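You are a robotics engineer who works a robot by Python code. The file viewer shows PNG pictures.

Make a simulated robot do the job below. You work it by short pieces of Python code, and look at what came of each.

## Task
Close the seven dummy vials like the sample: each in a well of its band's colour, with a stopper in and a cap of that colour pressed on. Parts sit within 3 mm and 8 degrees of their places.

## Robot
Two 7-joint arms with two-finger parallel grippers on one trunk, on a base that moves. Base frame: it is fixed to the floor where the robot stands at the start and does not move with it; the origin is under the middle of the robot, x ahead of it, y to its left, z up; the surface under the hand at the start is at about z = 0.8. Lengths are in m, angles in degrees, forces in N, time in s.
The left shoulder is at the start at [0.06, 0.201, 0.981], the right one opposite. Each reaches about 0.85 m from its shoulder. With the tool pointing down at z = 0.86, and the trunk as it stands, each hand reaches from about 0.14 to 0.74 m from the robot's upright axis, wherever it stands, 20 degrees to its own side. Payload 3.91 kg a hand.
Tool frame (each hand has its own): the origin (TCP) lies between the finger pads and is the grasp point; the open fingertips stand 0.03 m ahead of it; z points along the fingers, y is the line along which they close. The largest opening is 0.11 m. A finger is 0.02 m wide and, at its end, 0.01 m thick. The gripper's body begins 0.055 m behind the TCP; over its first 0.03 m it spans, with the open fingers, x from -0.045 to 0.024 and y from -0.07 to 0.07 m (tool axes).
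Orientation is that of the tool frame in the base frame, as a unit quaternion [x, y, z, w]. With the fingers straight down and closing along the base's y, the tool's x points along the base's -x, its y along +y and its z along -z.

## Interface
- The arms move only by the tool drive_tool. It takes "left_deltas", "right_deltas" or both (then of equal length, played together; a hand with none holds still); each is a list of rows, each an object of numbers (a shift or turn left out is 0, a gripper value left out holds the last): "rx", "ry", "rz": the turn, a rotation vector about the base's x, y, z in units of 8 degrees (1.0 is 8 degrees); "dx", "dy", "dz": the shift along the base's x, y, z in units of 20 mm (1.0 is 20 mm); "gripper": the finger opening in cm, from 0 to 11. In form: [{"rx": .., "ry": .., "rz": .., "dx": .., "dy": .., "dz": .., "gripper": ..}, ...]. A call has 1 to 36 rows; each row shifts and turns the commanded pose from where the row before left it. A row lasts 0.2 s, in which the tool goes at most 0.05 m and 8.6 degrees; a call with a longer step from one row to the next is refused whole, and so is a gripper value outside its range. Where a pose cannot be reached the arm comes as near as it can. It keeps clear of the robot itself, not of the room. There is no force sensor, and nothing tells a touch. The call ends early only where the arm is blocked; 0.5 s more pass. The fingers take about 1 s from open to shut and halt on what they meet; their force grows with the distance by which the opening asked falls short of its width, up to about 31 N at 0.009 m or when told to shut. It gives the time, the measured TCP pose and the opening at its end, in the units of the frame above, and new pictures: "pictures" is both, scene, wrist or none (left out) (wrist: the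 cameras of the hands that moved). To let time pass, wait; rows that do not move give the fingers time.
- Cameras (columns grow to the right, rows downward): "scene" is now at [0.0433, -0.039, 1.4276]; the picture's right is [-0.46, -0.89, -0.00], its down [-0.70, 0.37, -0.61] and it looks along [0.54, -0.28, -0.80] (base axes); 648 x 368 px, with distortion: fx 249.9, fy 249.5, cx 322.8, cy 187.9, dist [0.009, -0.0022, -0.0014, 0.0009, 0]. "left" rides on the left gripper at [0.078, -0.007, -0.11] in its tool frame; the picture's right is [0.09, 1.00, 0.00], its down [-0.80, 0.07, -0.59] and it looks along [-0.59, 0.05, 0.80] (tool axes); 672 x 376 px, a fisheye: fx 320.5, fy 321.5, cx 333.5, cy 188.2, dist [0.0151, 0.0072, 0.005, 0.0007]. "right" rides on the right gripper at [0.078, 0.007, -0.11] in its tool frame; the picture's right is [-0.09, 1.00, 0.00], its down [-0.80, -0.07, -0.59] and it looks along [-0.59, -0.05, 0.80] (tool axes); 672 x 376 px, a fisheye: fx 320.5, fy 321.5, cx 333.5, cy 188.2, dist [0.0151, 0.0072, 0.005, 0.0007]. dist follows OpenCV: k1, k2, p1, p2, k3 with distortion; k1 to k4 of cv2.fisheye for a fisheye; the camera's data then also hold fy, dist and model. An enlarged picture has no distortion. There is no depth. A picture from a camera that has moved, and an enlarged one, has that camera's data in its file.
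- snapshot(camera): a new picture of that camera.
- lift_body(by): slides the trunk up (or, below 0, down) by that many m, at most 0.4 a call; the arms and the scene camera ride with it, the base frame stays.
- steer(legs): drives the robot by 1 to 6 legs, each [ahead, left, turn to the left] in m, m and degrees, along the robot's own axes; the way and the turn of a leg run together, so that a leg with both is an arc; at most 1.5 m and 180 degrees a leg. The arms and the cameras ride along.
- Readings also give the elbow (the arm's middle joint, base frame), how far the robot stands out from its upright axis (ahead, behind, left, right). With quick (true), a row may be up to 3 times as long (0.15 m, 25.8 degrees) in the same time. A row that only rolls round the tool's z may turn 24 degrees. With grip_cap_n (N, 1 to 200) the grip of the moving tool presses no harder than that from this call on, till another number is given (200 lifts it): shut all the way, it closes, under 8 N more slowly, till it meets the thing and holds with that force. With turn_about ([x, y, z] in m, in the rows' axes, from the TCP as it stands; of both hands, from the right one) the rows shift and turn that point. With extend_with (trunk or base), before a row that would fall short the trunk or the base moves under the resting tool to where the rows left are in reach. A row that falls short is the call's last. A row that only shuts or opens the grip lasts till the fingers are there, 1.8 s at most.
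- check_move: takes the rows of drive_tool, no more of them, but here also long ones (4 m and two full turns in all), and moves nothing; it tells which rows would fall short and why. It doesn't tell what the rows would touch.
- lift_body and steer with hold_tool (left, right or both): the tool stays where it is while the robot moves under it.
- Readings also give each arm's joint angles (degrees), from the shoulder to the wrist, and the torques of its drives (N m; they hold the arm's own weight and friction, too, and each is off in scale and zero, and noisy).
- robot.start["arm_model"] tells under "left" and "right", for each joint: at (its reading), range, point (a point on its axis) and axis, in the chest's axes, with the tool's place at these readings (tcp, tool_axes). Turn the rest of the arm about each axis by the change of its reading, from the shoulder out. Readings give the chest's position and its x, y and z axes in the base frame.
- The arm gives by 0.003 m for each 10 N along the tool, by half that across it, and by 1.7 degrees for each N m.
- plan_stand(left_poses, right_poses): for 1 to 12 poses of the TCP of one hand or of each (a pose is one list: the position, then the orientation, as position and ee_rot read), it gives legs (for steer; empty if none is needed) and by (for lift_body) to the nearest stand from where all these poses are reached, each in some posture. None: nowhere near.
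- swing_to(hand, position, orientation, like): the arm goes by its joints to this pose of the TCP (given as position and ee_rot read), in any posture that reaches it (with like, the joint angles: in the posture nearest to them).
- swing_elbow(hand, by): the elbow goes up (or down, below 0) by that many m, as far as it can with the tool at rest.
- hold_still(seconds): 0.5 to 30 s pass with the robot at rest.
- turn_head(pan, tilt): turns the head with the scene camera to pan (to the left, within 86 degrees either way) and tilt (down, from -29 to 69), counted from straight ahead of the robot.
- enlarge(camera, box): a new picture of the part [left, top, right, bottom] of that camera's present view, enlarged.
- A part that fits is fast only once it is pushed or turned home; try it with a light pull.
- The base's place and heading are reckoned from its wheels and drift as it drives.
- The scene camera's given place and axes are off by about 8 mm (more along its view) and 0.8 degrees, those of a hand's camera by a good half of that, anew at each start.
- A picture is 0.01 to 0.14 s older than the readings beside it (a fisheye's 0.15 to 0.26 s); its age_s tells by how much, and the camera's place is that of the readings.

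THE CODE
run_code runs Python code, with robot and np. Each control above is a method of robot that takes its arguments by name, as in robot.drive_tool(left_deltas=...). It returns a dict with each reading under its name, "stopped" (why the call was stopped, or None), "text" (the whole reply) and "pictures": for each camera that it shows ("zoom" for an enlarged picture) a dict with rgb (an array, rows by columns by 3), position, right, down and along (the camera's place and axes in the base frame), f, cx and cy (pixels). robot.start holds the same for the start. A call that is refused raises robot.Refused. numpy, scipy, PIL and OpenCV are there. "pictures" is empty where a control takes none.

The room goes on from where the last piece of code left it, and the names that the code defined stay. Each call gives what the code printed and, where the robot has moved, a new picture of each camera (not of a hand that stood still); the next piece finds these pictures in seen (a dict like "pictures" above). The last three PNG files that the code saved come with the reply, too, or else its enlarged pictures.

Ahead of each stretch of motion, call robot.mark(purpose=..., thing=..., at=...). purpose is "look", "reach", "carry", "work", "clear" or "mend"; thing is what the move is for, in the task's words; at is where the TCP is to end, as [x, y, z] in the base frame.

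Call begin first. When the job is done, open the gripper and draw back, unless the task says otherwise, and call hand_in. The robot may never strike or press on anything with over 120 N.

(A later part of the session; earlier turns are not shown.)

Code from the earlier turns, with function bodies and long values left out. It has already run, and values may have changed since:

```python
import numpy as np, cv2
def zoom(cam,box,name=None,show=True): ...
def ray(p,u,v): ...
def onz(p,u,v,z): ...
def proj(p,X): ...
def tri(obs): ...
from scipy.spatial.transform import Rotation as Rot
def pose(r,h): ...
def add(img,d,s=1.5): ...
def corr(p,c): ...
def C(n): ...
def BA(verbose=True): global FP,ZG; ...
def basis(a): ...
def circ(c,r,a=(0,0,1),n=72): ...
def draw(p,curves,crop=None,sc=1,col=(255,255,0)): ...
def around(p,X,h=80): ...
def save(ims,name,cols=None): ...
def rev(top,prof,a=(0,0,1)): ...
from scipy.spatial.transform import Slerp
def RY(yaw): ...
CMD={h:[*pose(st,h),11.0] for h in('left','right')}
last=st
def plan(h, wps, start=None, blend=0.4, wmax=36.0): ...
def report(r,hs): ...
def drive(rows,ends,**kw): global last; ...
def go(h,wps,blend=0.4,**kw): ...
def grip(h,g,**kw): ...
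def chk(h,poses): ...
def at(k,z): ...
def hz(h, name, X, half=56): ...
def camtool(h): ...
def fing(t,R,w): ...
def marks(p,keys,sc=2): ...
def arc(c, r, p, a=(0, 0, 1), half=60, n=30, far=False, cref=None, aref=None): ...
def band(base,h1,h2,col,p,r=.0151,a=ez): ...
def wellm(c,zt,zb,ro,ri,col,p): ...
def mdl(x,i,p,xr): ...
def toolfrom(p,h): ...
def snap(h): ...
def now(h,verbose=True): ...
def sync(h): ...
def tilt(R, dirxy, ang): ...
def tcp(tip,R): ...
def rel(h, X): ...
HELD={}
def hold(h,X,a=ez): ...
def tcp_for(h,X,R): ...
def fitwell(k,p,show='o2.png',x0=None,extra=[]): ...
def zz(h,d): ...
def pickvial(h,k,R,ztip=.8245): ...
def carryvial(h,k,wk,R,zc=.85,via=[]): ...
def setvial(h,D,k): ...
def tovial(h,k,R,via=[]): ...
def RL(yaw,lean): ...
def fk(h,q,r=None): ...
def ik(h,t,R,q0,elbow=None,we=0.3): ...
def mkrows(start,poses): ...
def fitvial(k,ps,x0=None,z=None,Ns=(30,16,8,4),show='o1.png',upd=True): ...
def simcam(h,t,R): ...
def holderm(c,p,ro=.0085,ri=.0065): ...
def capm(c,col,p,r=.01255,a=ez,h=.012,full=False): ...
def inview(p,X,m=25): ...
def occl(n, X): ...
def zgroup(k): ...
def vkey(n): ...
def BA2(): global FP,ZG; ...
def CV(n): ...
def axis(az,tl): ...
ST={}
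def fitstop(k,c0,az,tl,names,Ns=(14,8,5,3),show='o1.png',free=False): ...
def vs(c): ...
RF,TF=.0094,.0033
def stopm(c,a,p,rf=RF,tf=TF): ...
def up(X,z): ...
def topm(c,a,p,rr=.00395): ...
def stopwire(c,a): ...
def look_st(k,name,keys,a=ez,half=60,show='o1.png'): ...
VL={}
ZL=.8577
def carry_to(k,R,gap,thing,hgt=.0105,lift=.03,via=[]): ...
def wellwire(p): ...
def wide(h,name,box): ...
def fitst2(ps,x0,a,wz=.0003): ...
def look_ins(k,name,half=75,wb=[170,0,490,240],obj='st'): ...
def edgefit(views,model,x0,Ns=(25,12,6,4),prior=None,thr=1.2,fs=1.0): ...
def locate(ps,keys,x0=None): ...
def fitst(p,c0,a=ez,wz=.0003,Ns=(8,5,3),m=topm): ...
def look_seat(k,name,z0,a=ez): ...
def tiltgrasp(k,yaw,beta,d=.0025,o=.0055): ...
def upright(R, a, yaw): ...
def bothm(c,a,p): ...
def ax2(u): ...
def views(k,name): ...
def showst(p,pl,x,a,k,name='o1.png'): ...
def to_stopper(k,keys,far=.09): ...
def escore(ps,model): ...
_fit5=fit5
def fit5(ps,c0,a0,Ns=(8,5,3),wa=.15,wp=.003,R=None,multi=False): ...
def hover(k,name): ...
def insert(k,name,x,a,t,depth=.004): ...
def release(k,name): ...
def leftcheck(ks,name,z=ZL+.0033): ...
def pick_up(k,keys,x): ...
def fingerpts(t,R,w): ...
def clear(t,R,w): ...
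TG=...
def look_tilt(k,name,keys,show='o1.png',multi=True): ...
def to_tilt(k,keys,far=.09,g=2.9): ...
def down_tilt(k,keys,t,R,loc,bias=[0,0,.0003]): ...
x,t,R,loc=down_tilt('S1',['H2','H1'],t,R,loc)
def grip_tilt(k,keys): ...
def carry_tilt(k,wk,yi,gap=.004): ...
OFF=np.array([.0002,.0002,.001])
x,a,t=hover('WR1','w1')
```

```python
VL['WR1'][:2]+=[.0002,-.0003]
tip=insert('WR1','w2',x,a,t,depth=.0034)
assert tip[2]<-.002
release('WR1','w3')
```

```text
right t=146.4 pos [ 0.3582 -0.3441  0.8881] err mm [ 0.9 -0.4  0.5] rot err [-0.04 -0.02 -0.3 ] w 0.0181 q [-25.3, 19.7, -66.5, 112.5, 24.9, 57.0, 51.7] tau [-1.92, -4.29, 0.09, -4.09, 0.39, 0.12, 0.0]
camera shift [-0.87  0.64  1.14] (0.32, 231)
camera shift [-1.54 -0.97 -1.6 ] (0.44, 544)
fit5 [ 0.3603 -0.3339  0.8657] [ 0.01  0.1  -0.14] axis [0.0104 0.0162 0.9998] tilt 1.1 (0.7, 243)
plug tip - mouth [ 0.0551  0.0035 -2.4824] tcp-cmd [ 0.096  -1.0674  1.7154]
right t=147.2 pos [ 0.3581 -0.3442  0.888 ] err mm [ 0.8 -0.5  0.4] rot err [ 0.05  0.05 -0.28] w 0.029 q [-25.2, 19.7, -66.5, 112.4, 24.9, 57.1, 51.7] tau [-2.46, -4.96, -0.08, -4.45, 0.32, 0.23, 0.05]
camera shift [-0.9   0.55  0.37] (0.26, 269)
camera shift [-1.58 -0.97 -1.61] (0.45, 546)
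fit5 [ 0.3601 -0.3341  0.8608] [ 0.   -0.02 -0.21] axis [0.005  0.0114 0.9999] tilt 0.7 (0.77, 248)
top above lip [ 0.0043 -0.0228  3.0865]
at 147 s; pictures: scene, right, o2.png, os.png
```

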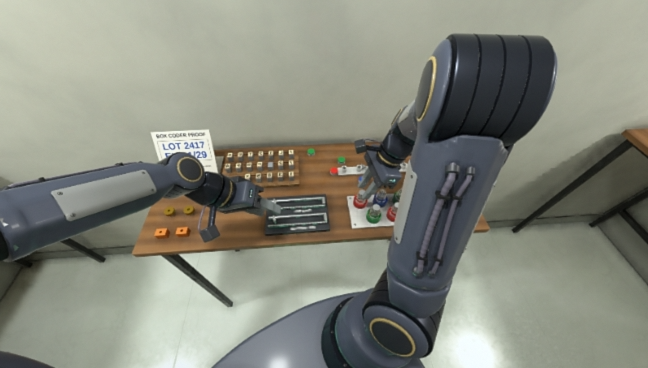

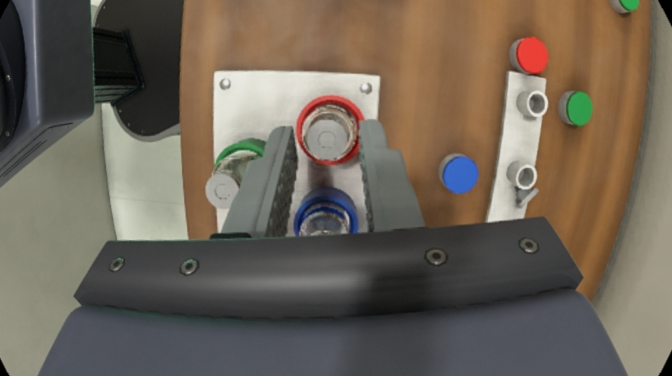

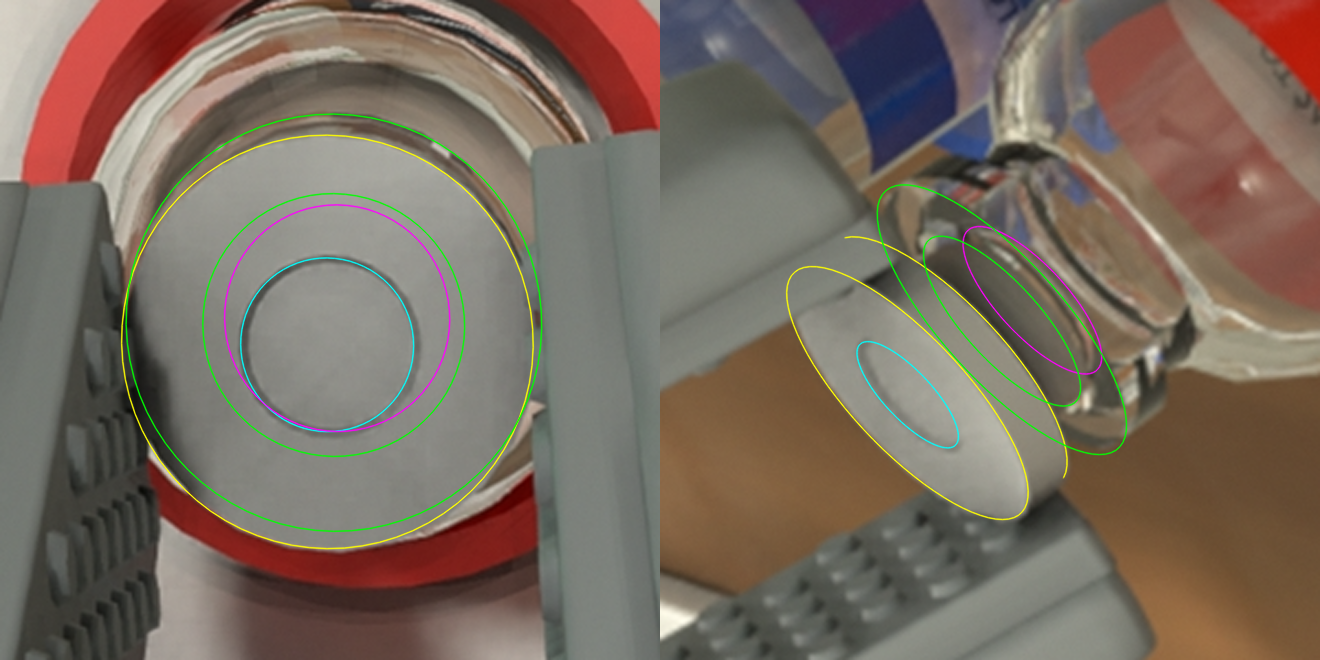

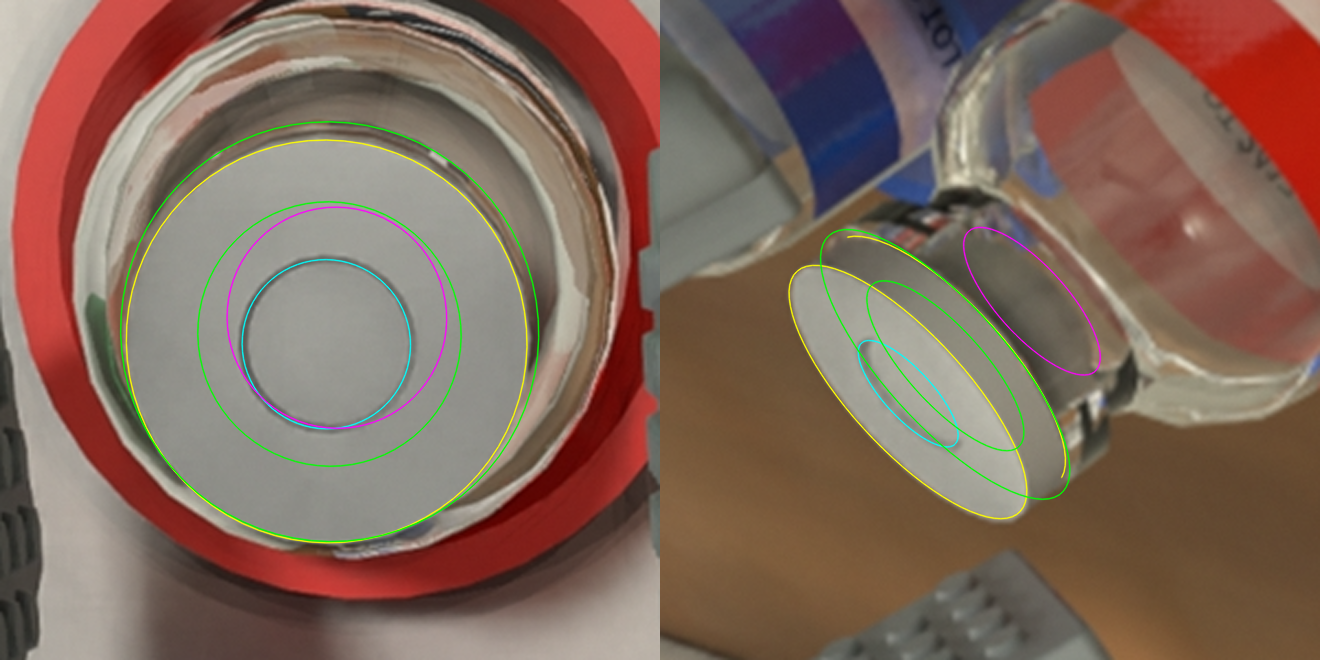

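```python
OFF=np.array([.0002,-.0003,.0003])
x,t,R,loc=to_tilt('S6',['H6','H5','H7'],far=.13)
```

```text
right t=150.5 pos [ 0.4214 -0.5645  0.8546] err mm [0.  0.1 0.8] rot err [-0.1  -0.16 -0.24] w 0.029 q [-5.5, 64.0, -78.4, 72.0, 14.9, 64.7, 89.4] tau [-5.32, -15.05, -4.81, -3.16, -0.52, -0.12, 0.05]
camera shift [0.96 0.34 2.01] (0.24, 187)
stopper shift [0.7476 0.6115 0.3066] (0.6, 124)
flange mid in tool [14.7364 -0.453  42.6437] tcp-cmd [ 0.2977 -0.9237  2.2239] {'strip': 22.0}
at 151 s; pictures: scene, right, o1.png
```

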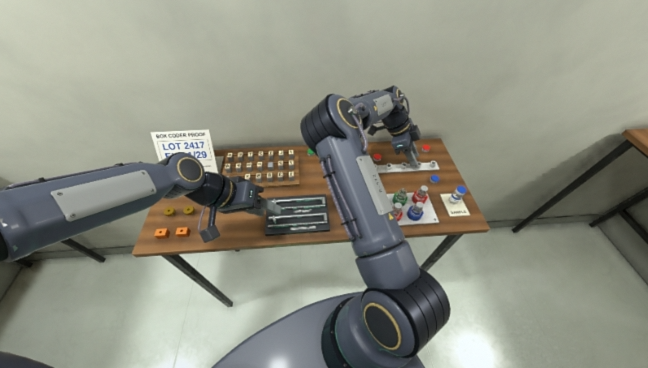

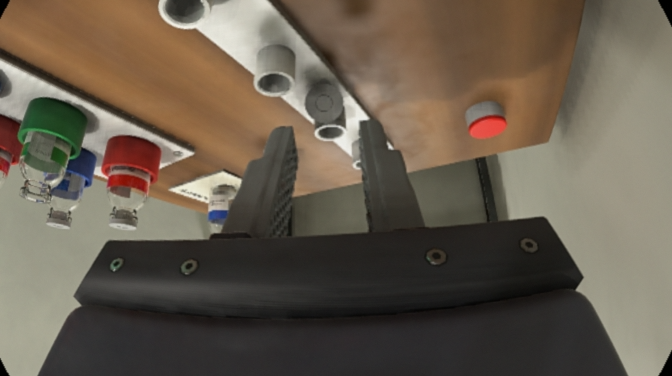

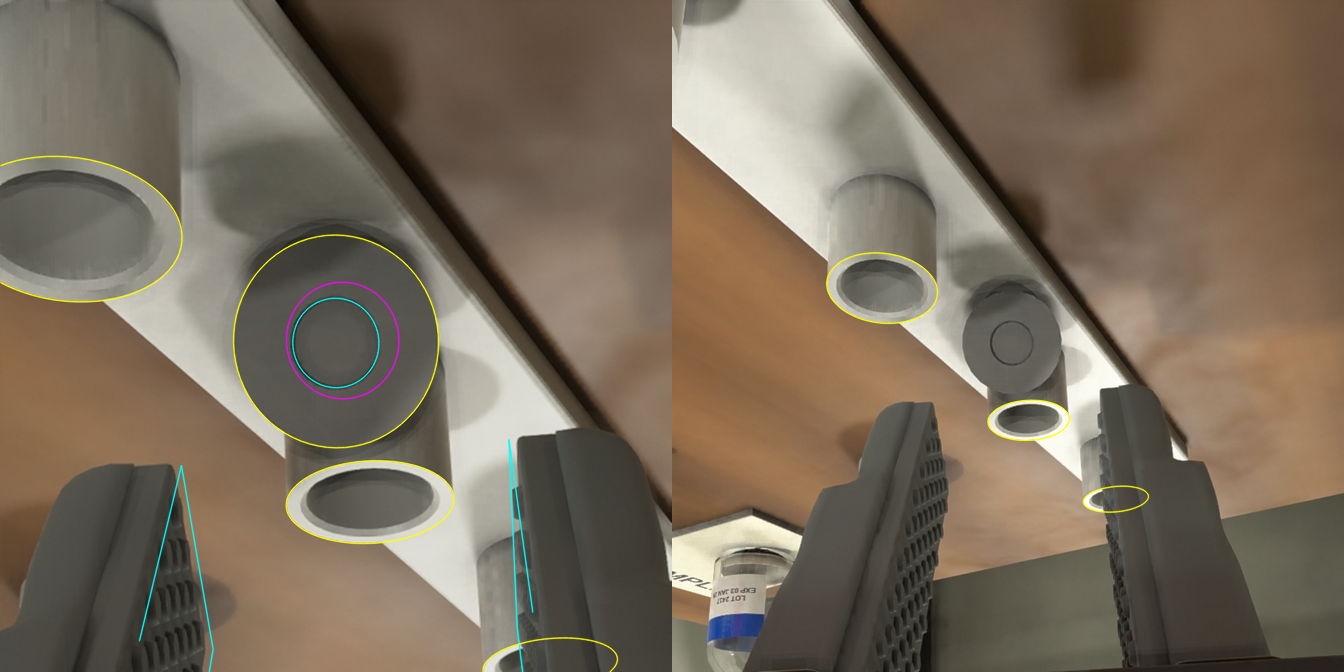

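```python
x,t,R,loc=down_tilt('S6',['H6','H5'],t,R,loc,bias=np.array([-.0003,-.0003,.0011]))
```

```text
move [  0.3218   0.8832 -18.4851]
right t=151.9 pos [ 0.4209 -0.564   0.8366] err mm [-0.8 -0.3  1.3] rot err [-0.1  -0.16 -0.24] w 0.029 q [-4.7, 65.5, -77.2, 72.3, 15.6, 63.1, 90.2] tau [-5.14, -15.21, -4.86, -3.16, -0.54, -0.11, 0.06]
camera shift [ 0.31 -0.46  0.62] (0.24, 144)
stopper shift [0.464  0.4096 0.0301] (0.91, 123)
flange mid in tool [ 3.7401 -0.5403 27.9667] tcp-cmd [ 0.2487 -1.626   2.0871] {'strip': 3.3, 'H5': 4.2}
at 152 s; pictures: scene, right, o1.png
```

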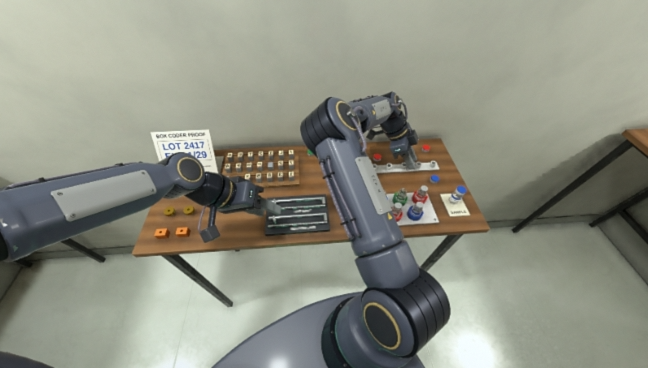

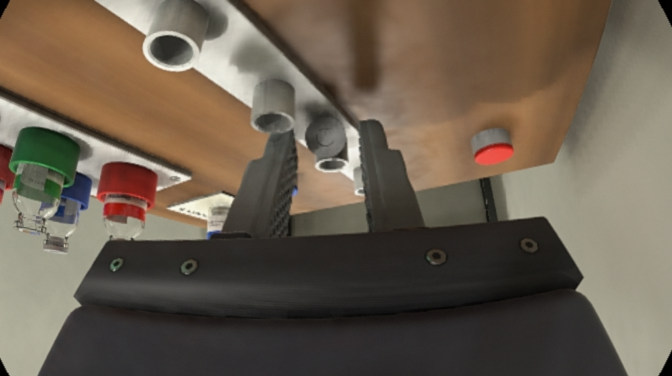

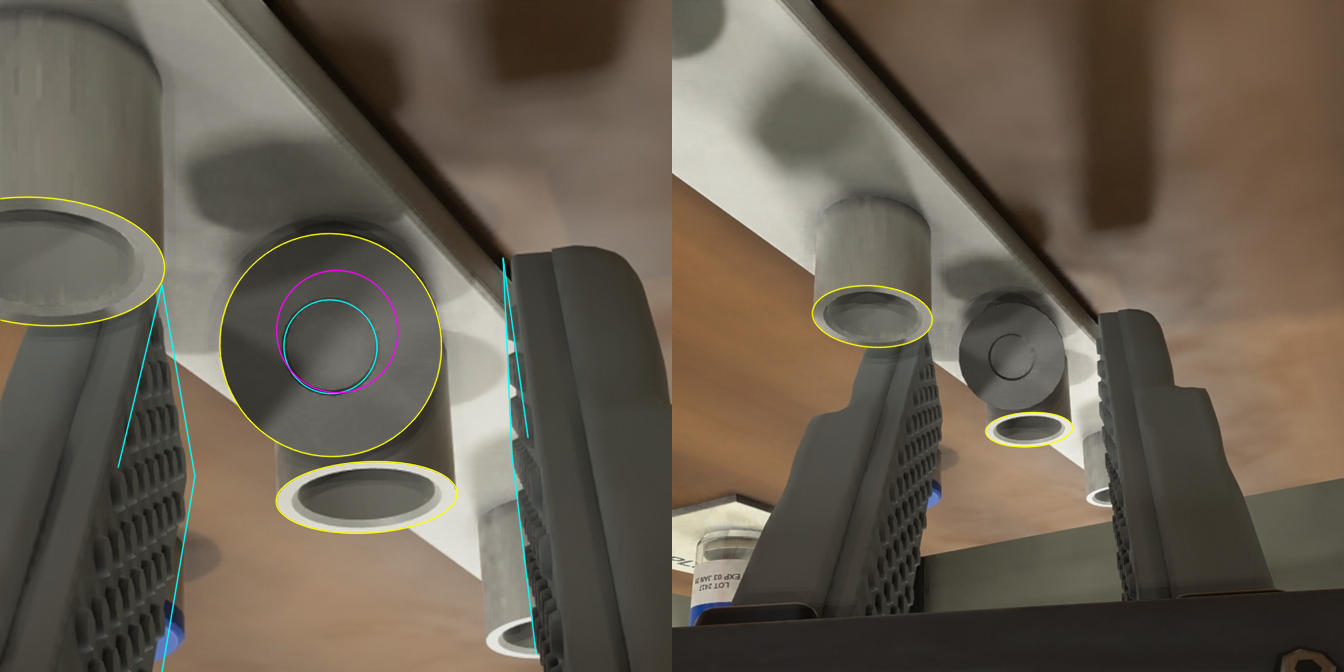

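```python
drive({'right':[dict(dz=-.085,gripper=2.9),dict(gripper=0.)]},{'right':[CMD['right'][0]+[0,0,-.0017],CMD['right'][1],0.]},grip_cap_n=12)
x,t,R,loc=look_tilt('S6','S6_g',['H6','H5'],show='og.png');HELD['right']=(R.T@(x-t),R.T@ST['S6'][1]);print(HELD['right'])
assert .0172<last['right_width']<.0195 and loc[2]<.0276
OFF=np.array([.0002,-.0003,.001])
HELD['right']=(HELD['right'][0]+[-.0004,0,.0008],HELD['right'][1])
R1=CMD['right'][1];R2=upright(R1,R1@HELD['right'][1],-105);c0=CMD['right'][0]
e=tcp_for('right',up(VL['WB1'],ZL+.0105+.004)-OFF,R2)
robot.mark(purpose='carry',thing='stopper',at=(e-[0,0,.008]).tolist())
sl=Slerp([0,1],Rot.from_matrix([R1,R2]));mid=up(c0+(e-c0)*.4+[.01,0,0],e[2]+.018)
go('right',[(c0+[0,0,.03],None,None,.08),(mid,sl(.5).as_matrix(),None,.15),(e+[0,0,.016],R2,None,.15),(e,R2,None,.05)])
x,a,t=hover('WB1','x1')
```

```text
right t=153.4 pos [ 0.4199 -0.5638  0.835 ] err mm [-1.8 -0.1  1.4] rot err [ 0.05 -0.07 -0.03] w 0.0181 q [-4.6, 65.6, -77.1, 72.2, 15.5, 63.1, 90.1] tau [-5.48, -14.11, -4.24, -2.82, -0.3, -0.19, 0.1]
camera shift [ 0.06 -0.73 -0.97] (0.33, 141)
stopper shift [-0.0708  0.0687  0.4513] (1.33, 121)
flange mid in tool [ 1.0921  0.0097 25.0306] tcp-cmd [-0.27   -1.2462  0.2691] {'strip': -0.2, 'H5': 2.4, 'H6': 2.2}
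(array([0.0017, 0.    , 0.0235]), array([ 0.3388, -0.0013, -0.9409]))
right t=156.7 pos [ 0.3347 -0.3967  0.8939] err mm [0.1 0.6 0.3] rot err [-0.03 -0.13 -0.27] w 0.0181 q [-15.7, 18.1, -66.2, 108.5, 22.7, 61.6, 44.9] tau [-2.36, -5.3, -0.23, -4.67, 0.28, 0.17, 0.06]
camera shift [-0.65  0.88  1.64] (0.32, 381)
camera shift [-1.48 -0.63 -1.49] (0.47, 530)
[2.2, 2.19, 2.17, 2.16, 2.15, 2.08, 2.06, 2.01, 1.93, 1.82, 1.82, 1.68, 1.58, 1.57, 1.57]
fit5 [ 0.3362 -0.389   0.8735] [-0.06  0.03  0.11] axis [0.0068 0.0057 1.    ] tilt 0.5 (0.49, 240)
vial by band [0.5743 0.0381] (1.46, 97)
plug tip - mouth [-1.1222 -0.4825  5.3055] in tool [ 1.6783  0.0893 23.3104] [ 0.344   0.0045 -0.939 ] tcp-cmd [-0.9698 -0.7287  1.2664]
at 157 s; pictures: scene, right, og.png, o1.png
```

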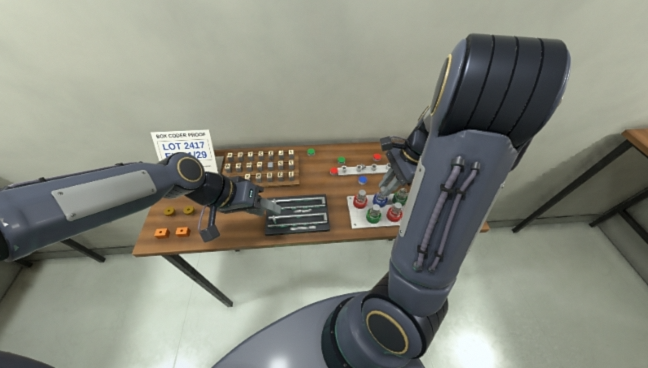

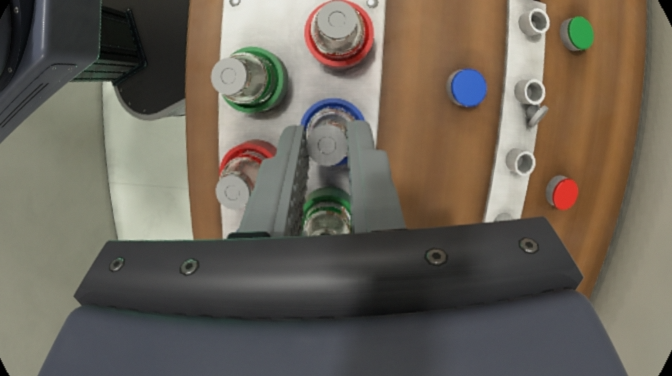

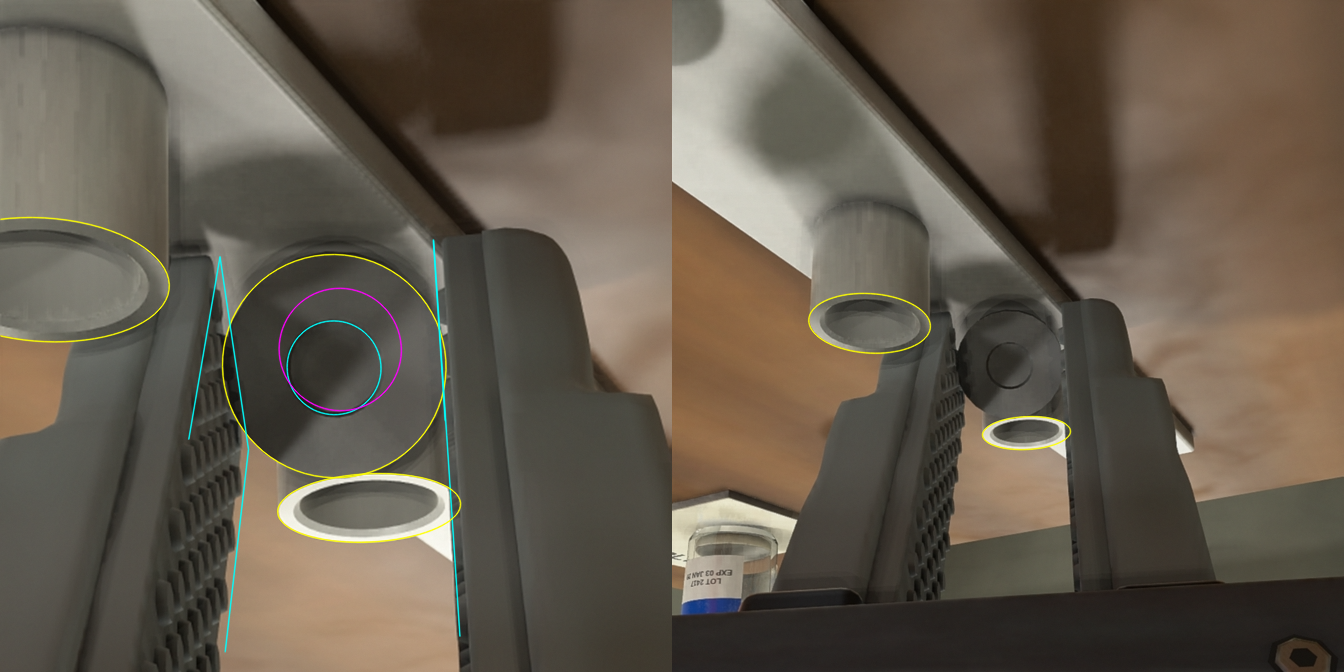

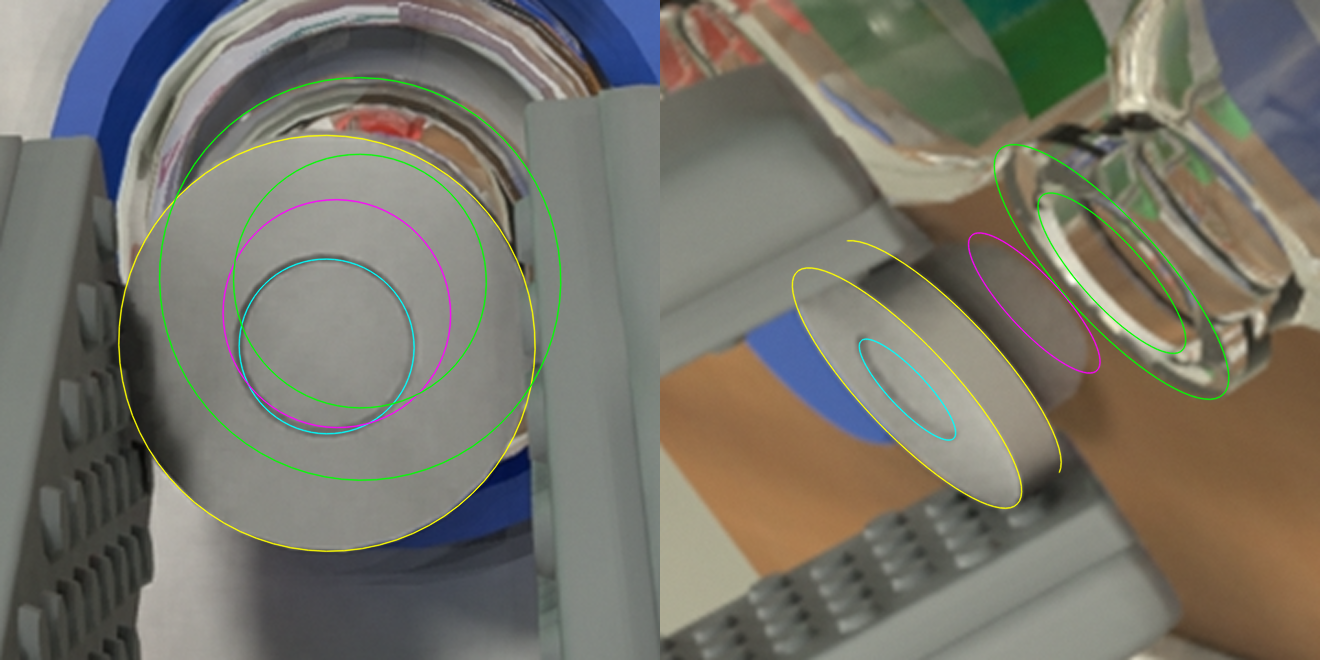

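```python
VL['WB1'][:2]+=[.0001,-.0002]
tip=insert('WB1','x2',x,a,t,depth=.0012)
```

```text
right t=157.7 pos [ 0.3373 -0.3971  0.889 ] err mm [ 1.5 -0.   1.5] rot err [-0.03 -0.13 -0.27] w 0.0181 q [-14.4, 19.2, -65.3, 108.5, 23.9, 61.0, 43.9] tau [-2.64, -5.29, -0.34, -4.35, 0.23, 0.13, 0.07]
camera shift [-0.55  0.13  0.78] (0.27, 352)
camera shift [-1.52 -0.73 -1.57] (0.45, 523)
fit5 [ 0.338  -0.389   0.8669] [-0.13  0.15 -1.  ] axis [0.0104 0.0083 0.9999] tilt 0.8 (0.6, 240)
plug tip - mouth [ 0.5252 -0.3338 -1.3035] tcp-cmd [-0.2797 -1.134   1.7755]
at 158 s; pictures: scene, right, o2.png
```

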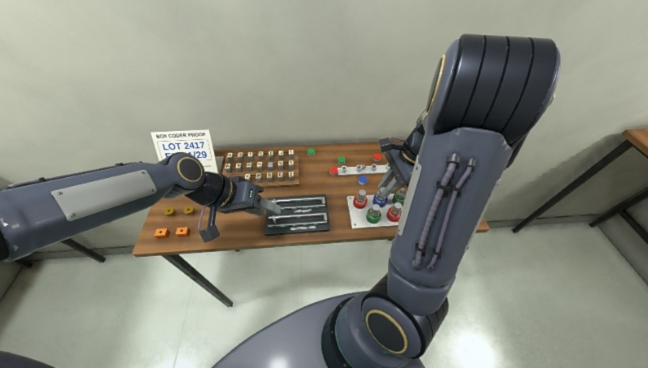

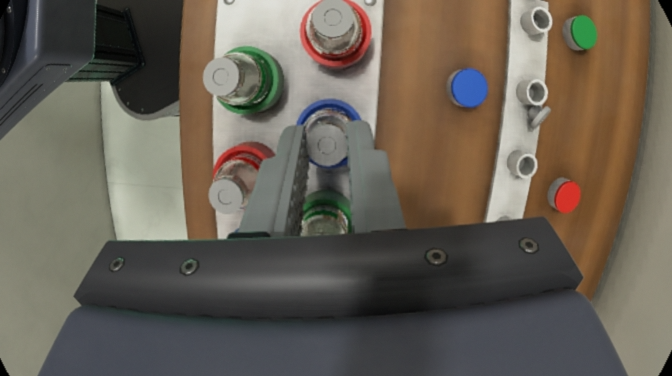

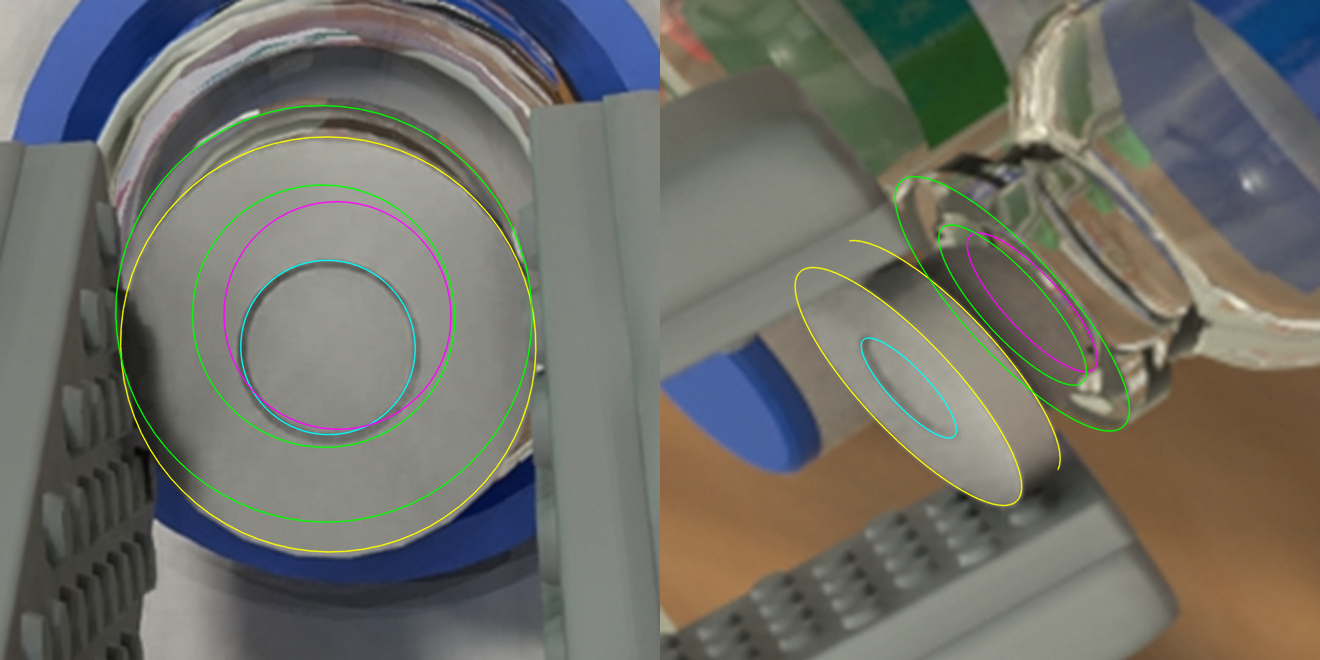

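```python
release('WB1','x3')
```

```text
right t=158.5 pos [ 0.3385 -0.3976  0.8874] err mm [ 2.7 -0.5 -0.1] rot err [-0.03 -0.16 -0.11] w 0.029 q [-14.1, 19.4, -65.1, 108.5, 24.0, 61.0, 43.8] tau [-2.45, -6.21, -0.39, -4.12, 0.24, 0.22, 0.03]
camera shift [-0.04  0.09  0.19] (0.27, 400)
camera shift [-1.56 -0.77 -1.56] (0.47, 504)
fit5 [ 0.3373 -0.3881  0.8608] [-0.06  0.65 -0.19] axis [0.0055 0.0083 1.    ] tilt 0.6 (0.67, 244)
top above lip [-0.0562  0.645   3.1126]
at 159 s; pictures: scene, right, os.png
```

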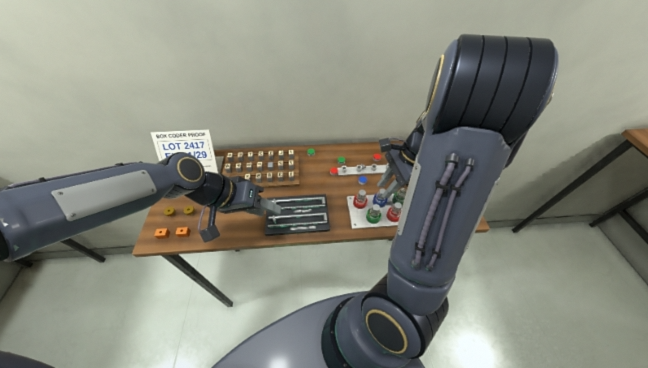

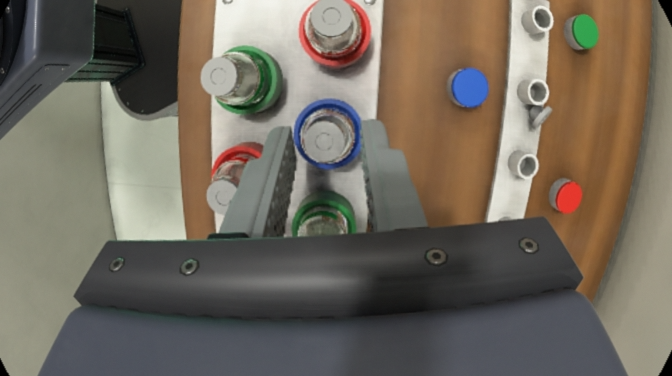

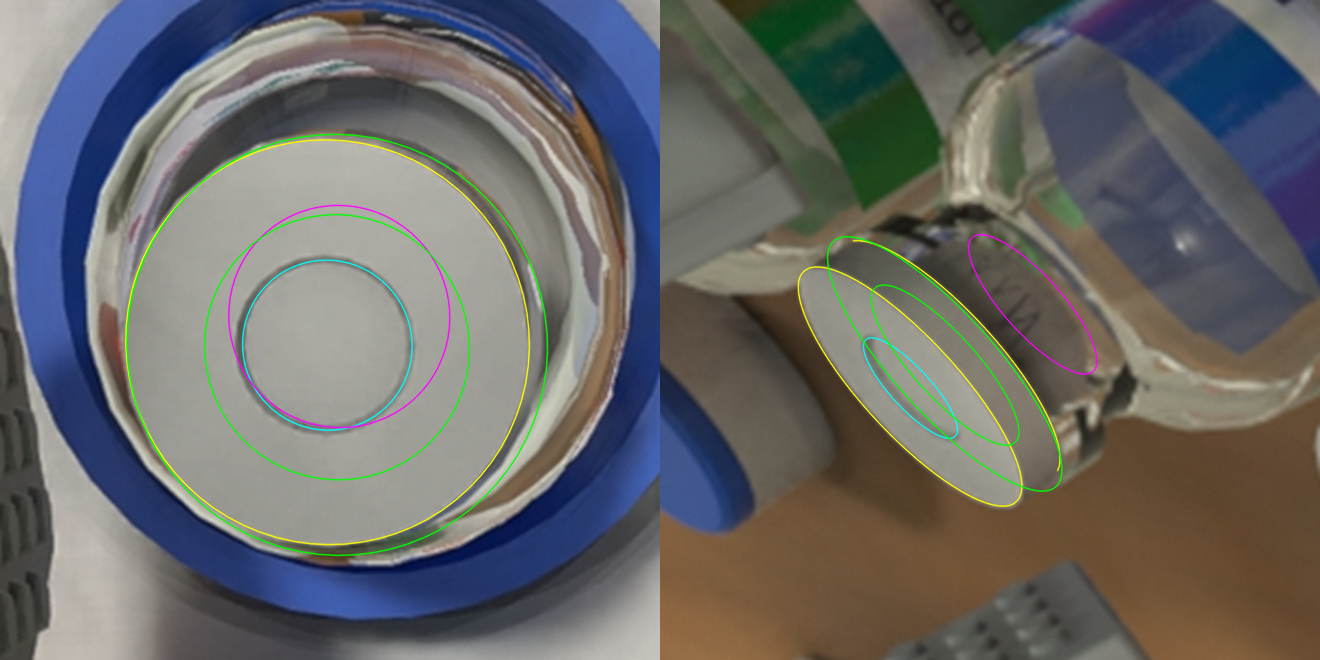

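```python
OFF=np.array([.0002,-.0003,.0003])
x,t,R,loc=to_tilt('S2',['H2','H3','H1'],far=.05,g=2.4)
```

```text
right t=161.3 pos [ 0.4853 -0.4365  0.8542] err mm [ 0.9 -2.  -0.5] rot err [0.06 0.23 0.1 ] w 0.0244 q [6.0, 48.0, -46.5, 65.6, 25.6, 83.5, 17.9] tau [-4.74, -15.41, -1.26, -5.38, 0.2, 0.43, 0.07]
camera shift [-0.8  -0.1   0.52] (0.36, 162)
stopper shift [0.0291 0.1136 0.3076] (0.42, 123)
flange mid in tool [-1.3833  0.9736 45.1275] tcp-cmd [ 0.0459 -1.9468  0.8233] {'strip': 20.2, 'H3': 5.1}
at 161 s; pictures: scene, right, o1.png
```

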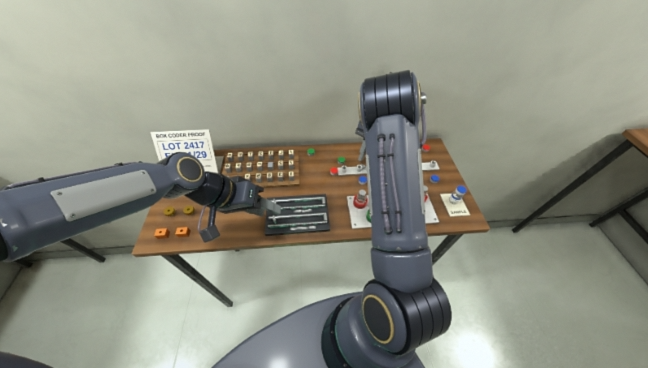

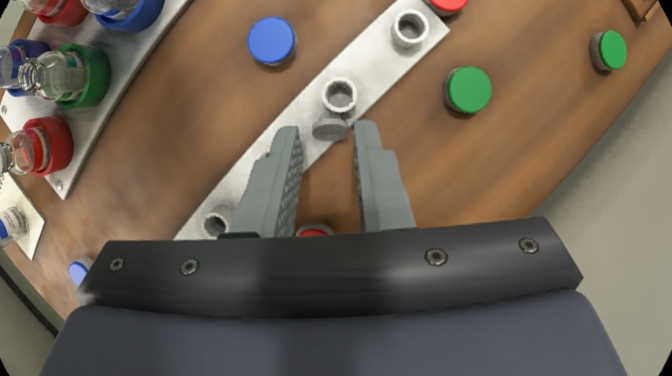

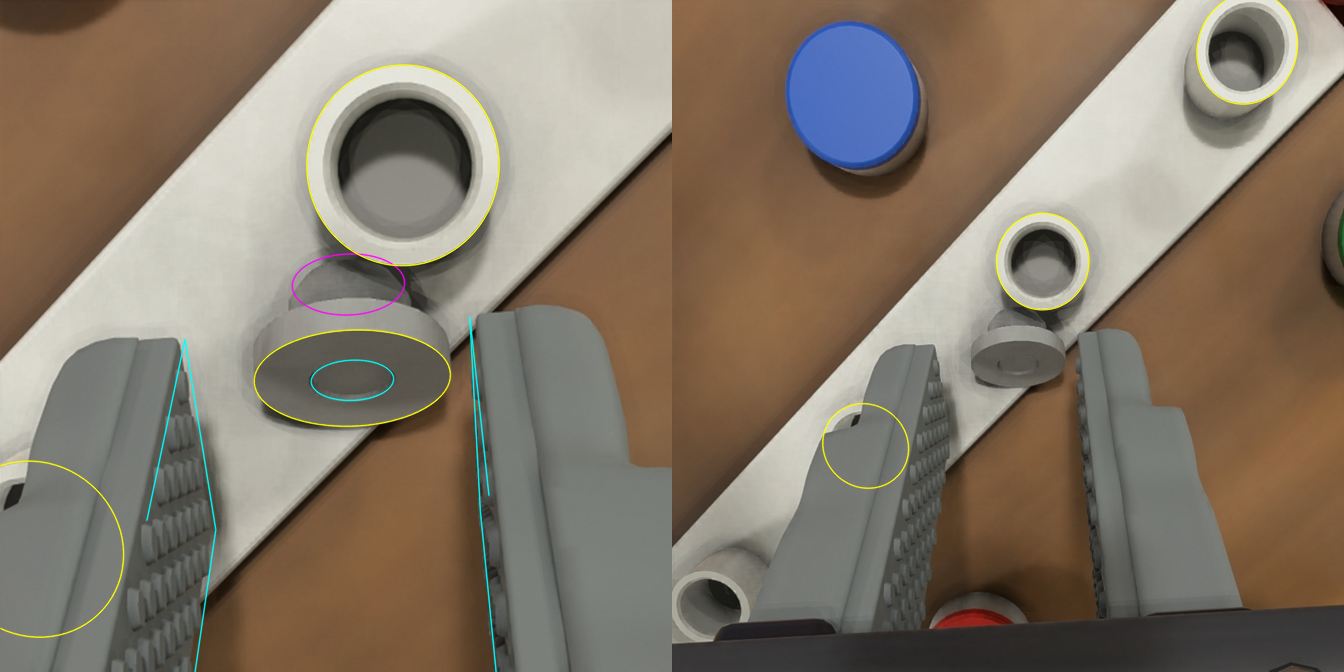

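```python
dd=R@(loc-[.0035,-.0008,.0275])+[0,-.0004,.0005];print(dd*1000);c0=CMD['right'][0]
rows,e=plan('right',[(c0+[dd[0],dd[1],-.003],None,None,.02),(c0+dd,None,None,.025)])
drive({'right':rows+[{}]},{'right':e})
x,t,R,loc=look_tilt('S2','S2_d',['H2','H1'])
```

```text
[  0.9565   1.7115 -17.7304]
right t=162.8 pos [ 0.4855 -0.4325  0.8368] err mm [ 0.1  0.3 -0.2] rot err [0.   0.13 0.09] w 0.0244 q [6.7, 49.6, -45.7, 66.4, 26.2, 81.2, 17.5] tau [-4.94, -15.95, -1.36, -4.88, 0.15, 0.37, 0.05]
camera shift [ 0.43 -0.03  0.59] (0.31, 125)
stopper shift [0.0258 0.0996 0.3523] (0.4, 121)
flange mid in tool [ 3.3026 -1.1272 28.041 ] tcp-cmd [ 0.3547 -1.3984  0.9464] {'strip': 2.6, 'H2': 4.2, 'H3': 1.9}
at 163 s; pictures: scene, right, o1.png
```

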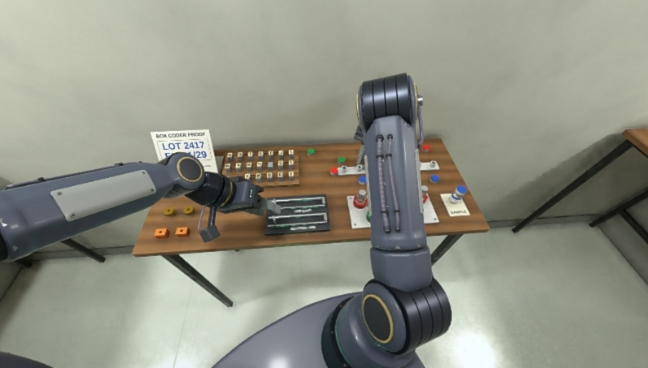

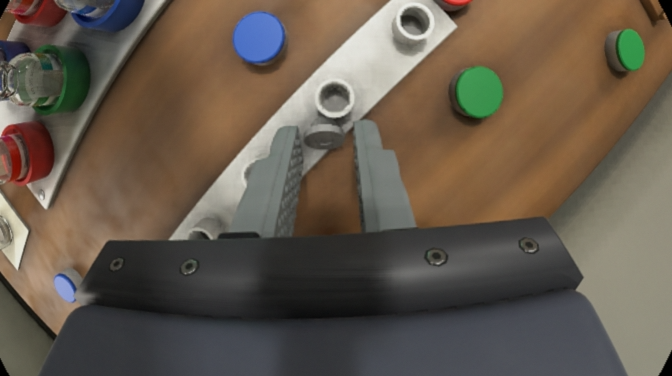

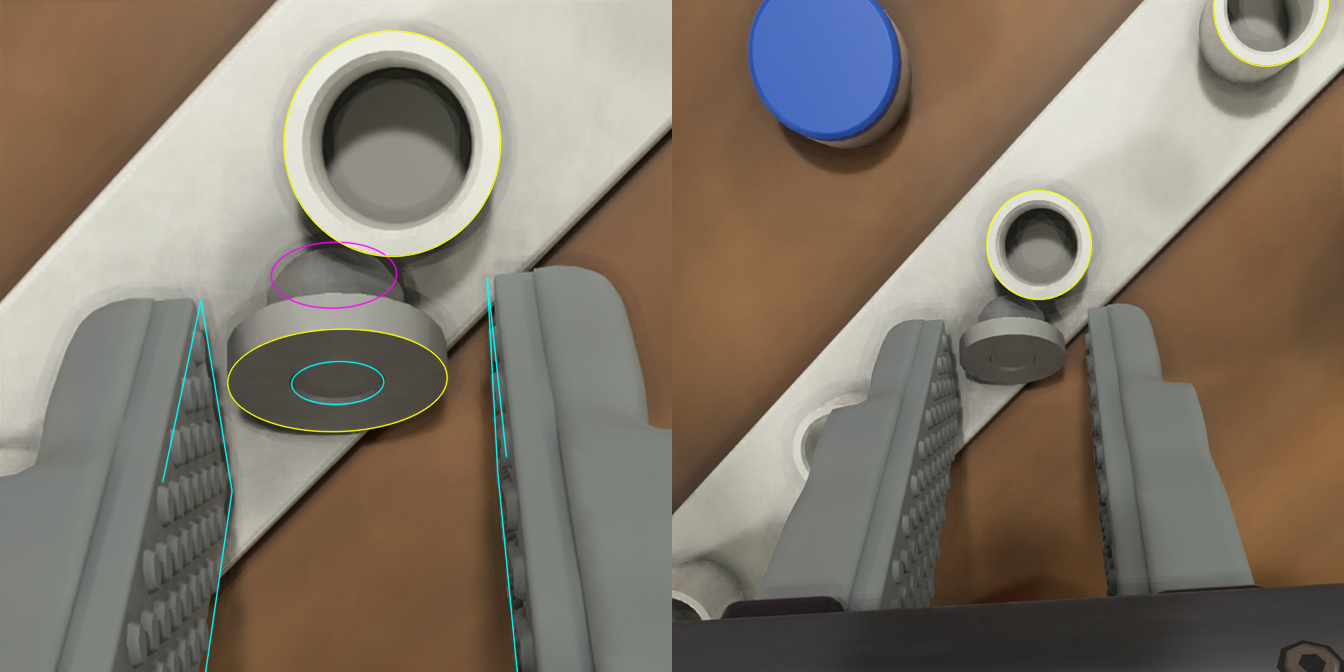

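```python
d=R[:,1]*-.0008+[0,0,-.0003]
drive({'right':[dict(dx=d[0]/.02,dy=d[1]/.02,dz=d[2]/.02,gripper=2.4),dict(gripper=0.)]},{'right':[CMD['right'][0]+d,CMD['right'][1],0.]},grip_cap_n=12)
x,t,R,loc=look_tilt('S2','S2_g',['H2','H1'],show='og.png')
p=hz('right','S2_g2',x,60);t,R=toolfrom(snap('right'),'right')
x5,a5=_fit5([p],t+R@loc+ST['S2'][1]*TF/2,ST['S2'][1],(8,5,3),wa=.2,wp=.001)
HELD['right']=(R.T@(x5-t),R.T@a5);print(HELD['right'],R.T@ST['S2'][1])
save(draw(p,stopwire(x5,a5),around(p,x5,170),2),'o2.png')
```

```text
right t=163.9 pos [ 0.4839 -0.4349  0.8368] err mm [-0.7 -1.8  0.1] rot err [0.1  0.07 0.08] w 0.0182 q [6.7, 49.4, -45.7, 66.7, 26.2, 81.0, 17.3] tau [-4.61, -15.76, -1.32, -5.08, 0.13, 0.39, 0.06]
camera shift [-0.09  0.04  0.13] (0.3, 124)
stopper shift [-0.4666 -0.175   0.4684] (0.63, 118)
flange mid in tool [ 4.2353 -0.0559 26.2978] tcp-cmd [-0.2987 -2.0322 -0.5788] {'strip': 0.7, 'H2': 2.7, 'H3': 3.4}
fit5 [ 0.4792 -0.4247  0.8147] [-0.03  0.13  1.09] axis [ 0.3579 -0.7367  0.5738] tilt 55.0 (0.54, 122)
(array([ 0.0038, -0.    ,  0.024 ]), array([-0.5736, -0.0072, -0.8191])) [-0.5738 -0.0059 -0.819 ]
at 164 s; pictures: scene, right, og.png, o2.png
```

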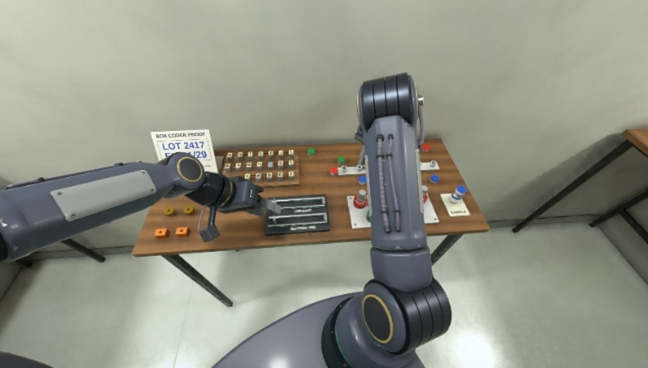

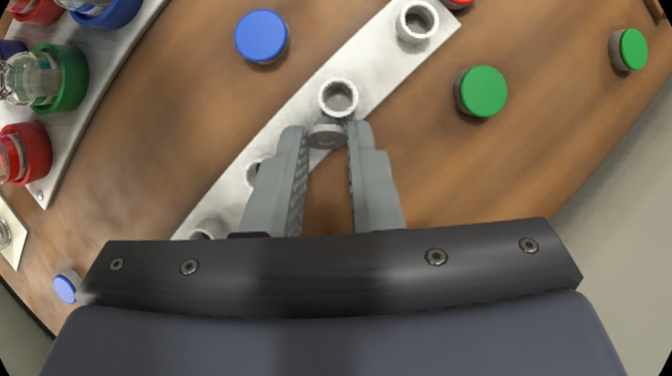

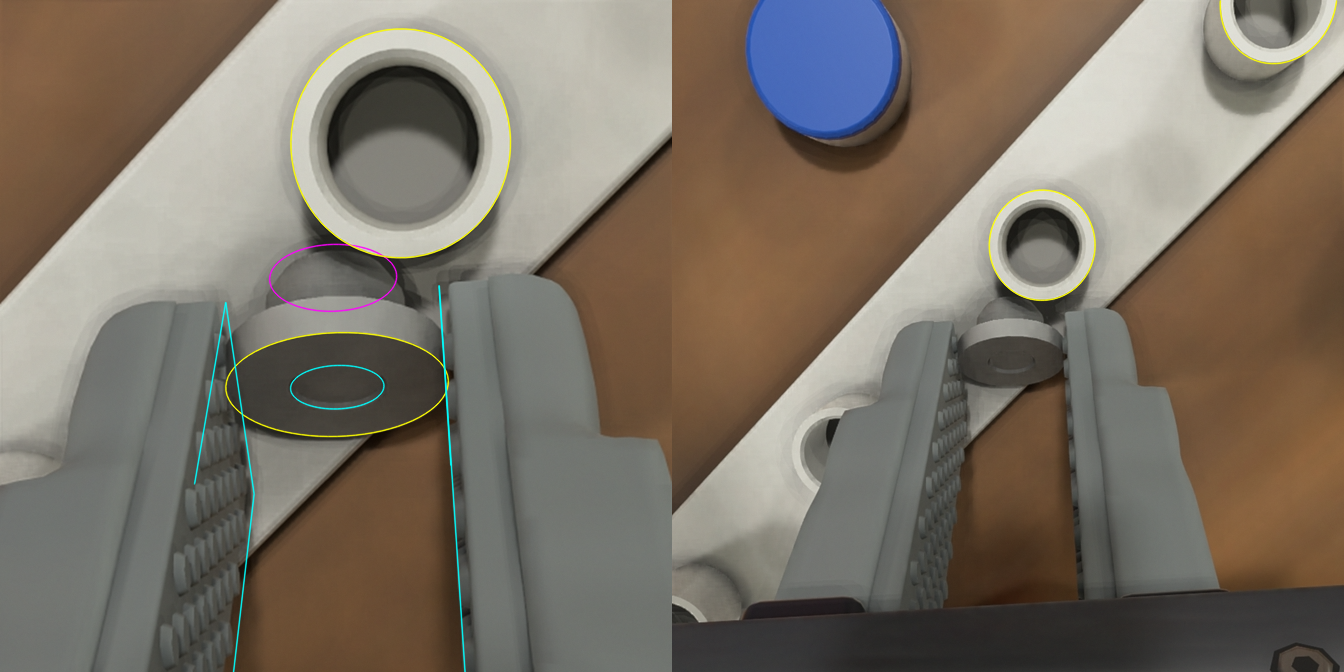

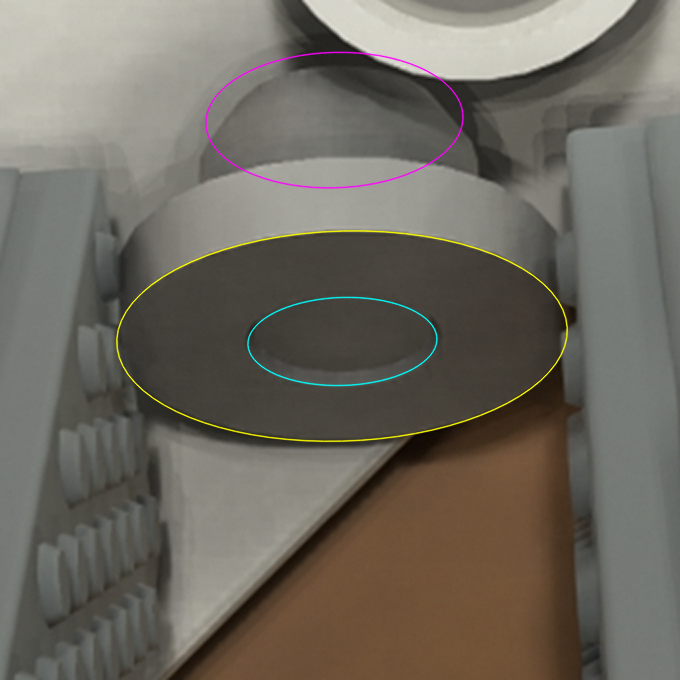

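```python
HELD['right']=(np.array([.0036,0,.0244]),HELD['right'][1])
OFF=np.array([.0002,-.0003,.001])
carry_tilt('S2','WG1',-113,gap=.004)
x,a,t=hover('WG1','y1')
```

```text
right t=167.4 pos [ 0.3184 -0.4341  0.8946] err mm [ 0.2 -0.6  1.3] rot err [0.17 0.01 0.03] w 0.0182 q [-44.8, 54.8, -92.2, 117.5, 8.2, 40.1, 74.6] tau [-3.27, -7.64, -3.75, -3.29, -0.35, -0.26, 0.01]
camera shift [ 1.33 -0.56  1.36] (0.38, 342)
camera shift [-1.49 -0.75 -1.48] (0.54, 448)
[1.76, 1.76, 1.76, 1.76, 1.76, 1.76, 1.76, 1.76, 1.76, 1.76, 1.76, 1.76, 1.75, 1.75, 1.75]
fit5 [ 0.3142 -0.4426  0.8742] [0.06 0.11 0.06] axis [-0.0133 -0.0093  0.9999] tilt 0.9 (0.84, 232)
vial by band [-0.1348 -0.0166] (1.47, 82)
plug tip - mouth [0.4759 1.4167 6.0503] in tool [ 4.4396  0.2013 22.6721] [-0.5822 -0.0204 -0.8128] tcp-cmd [-0.2392 -0.5461  2.145 ]
at 167 s; pictures: scene, right, o1.png
```

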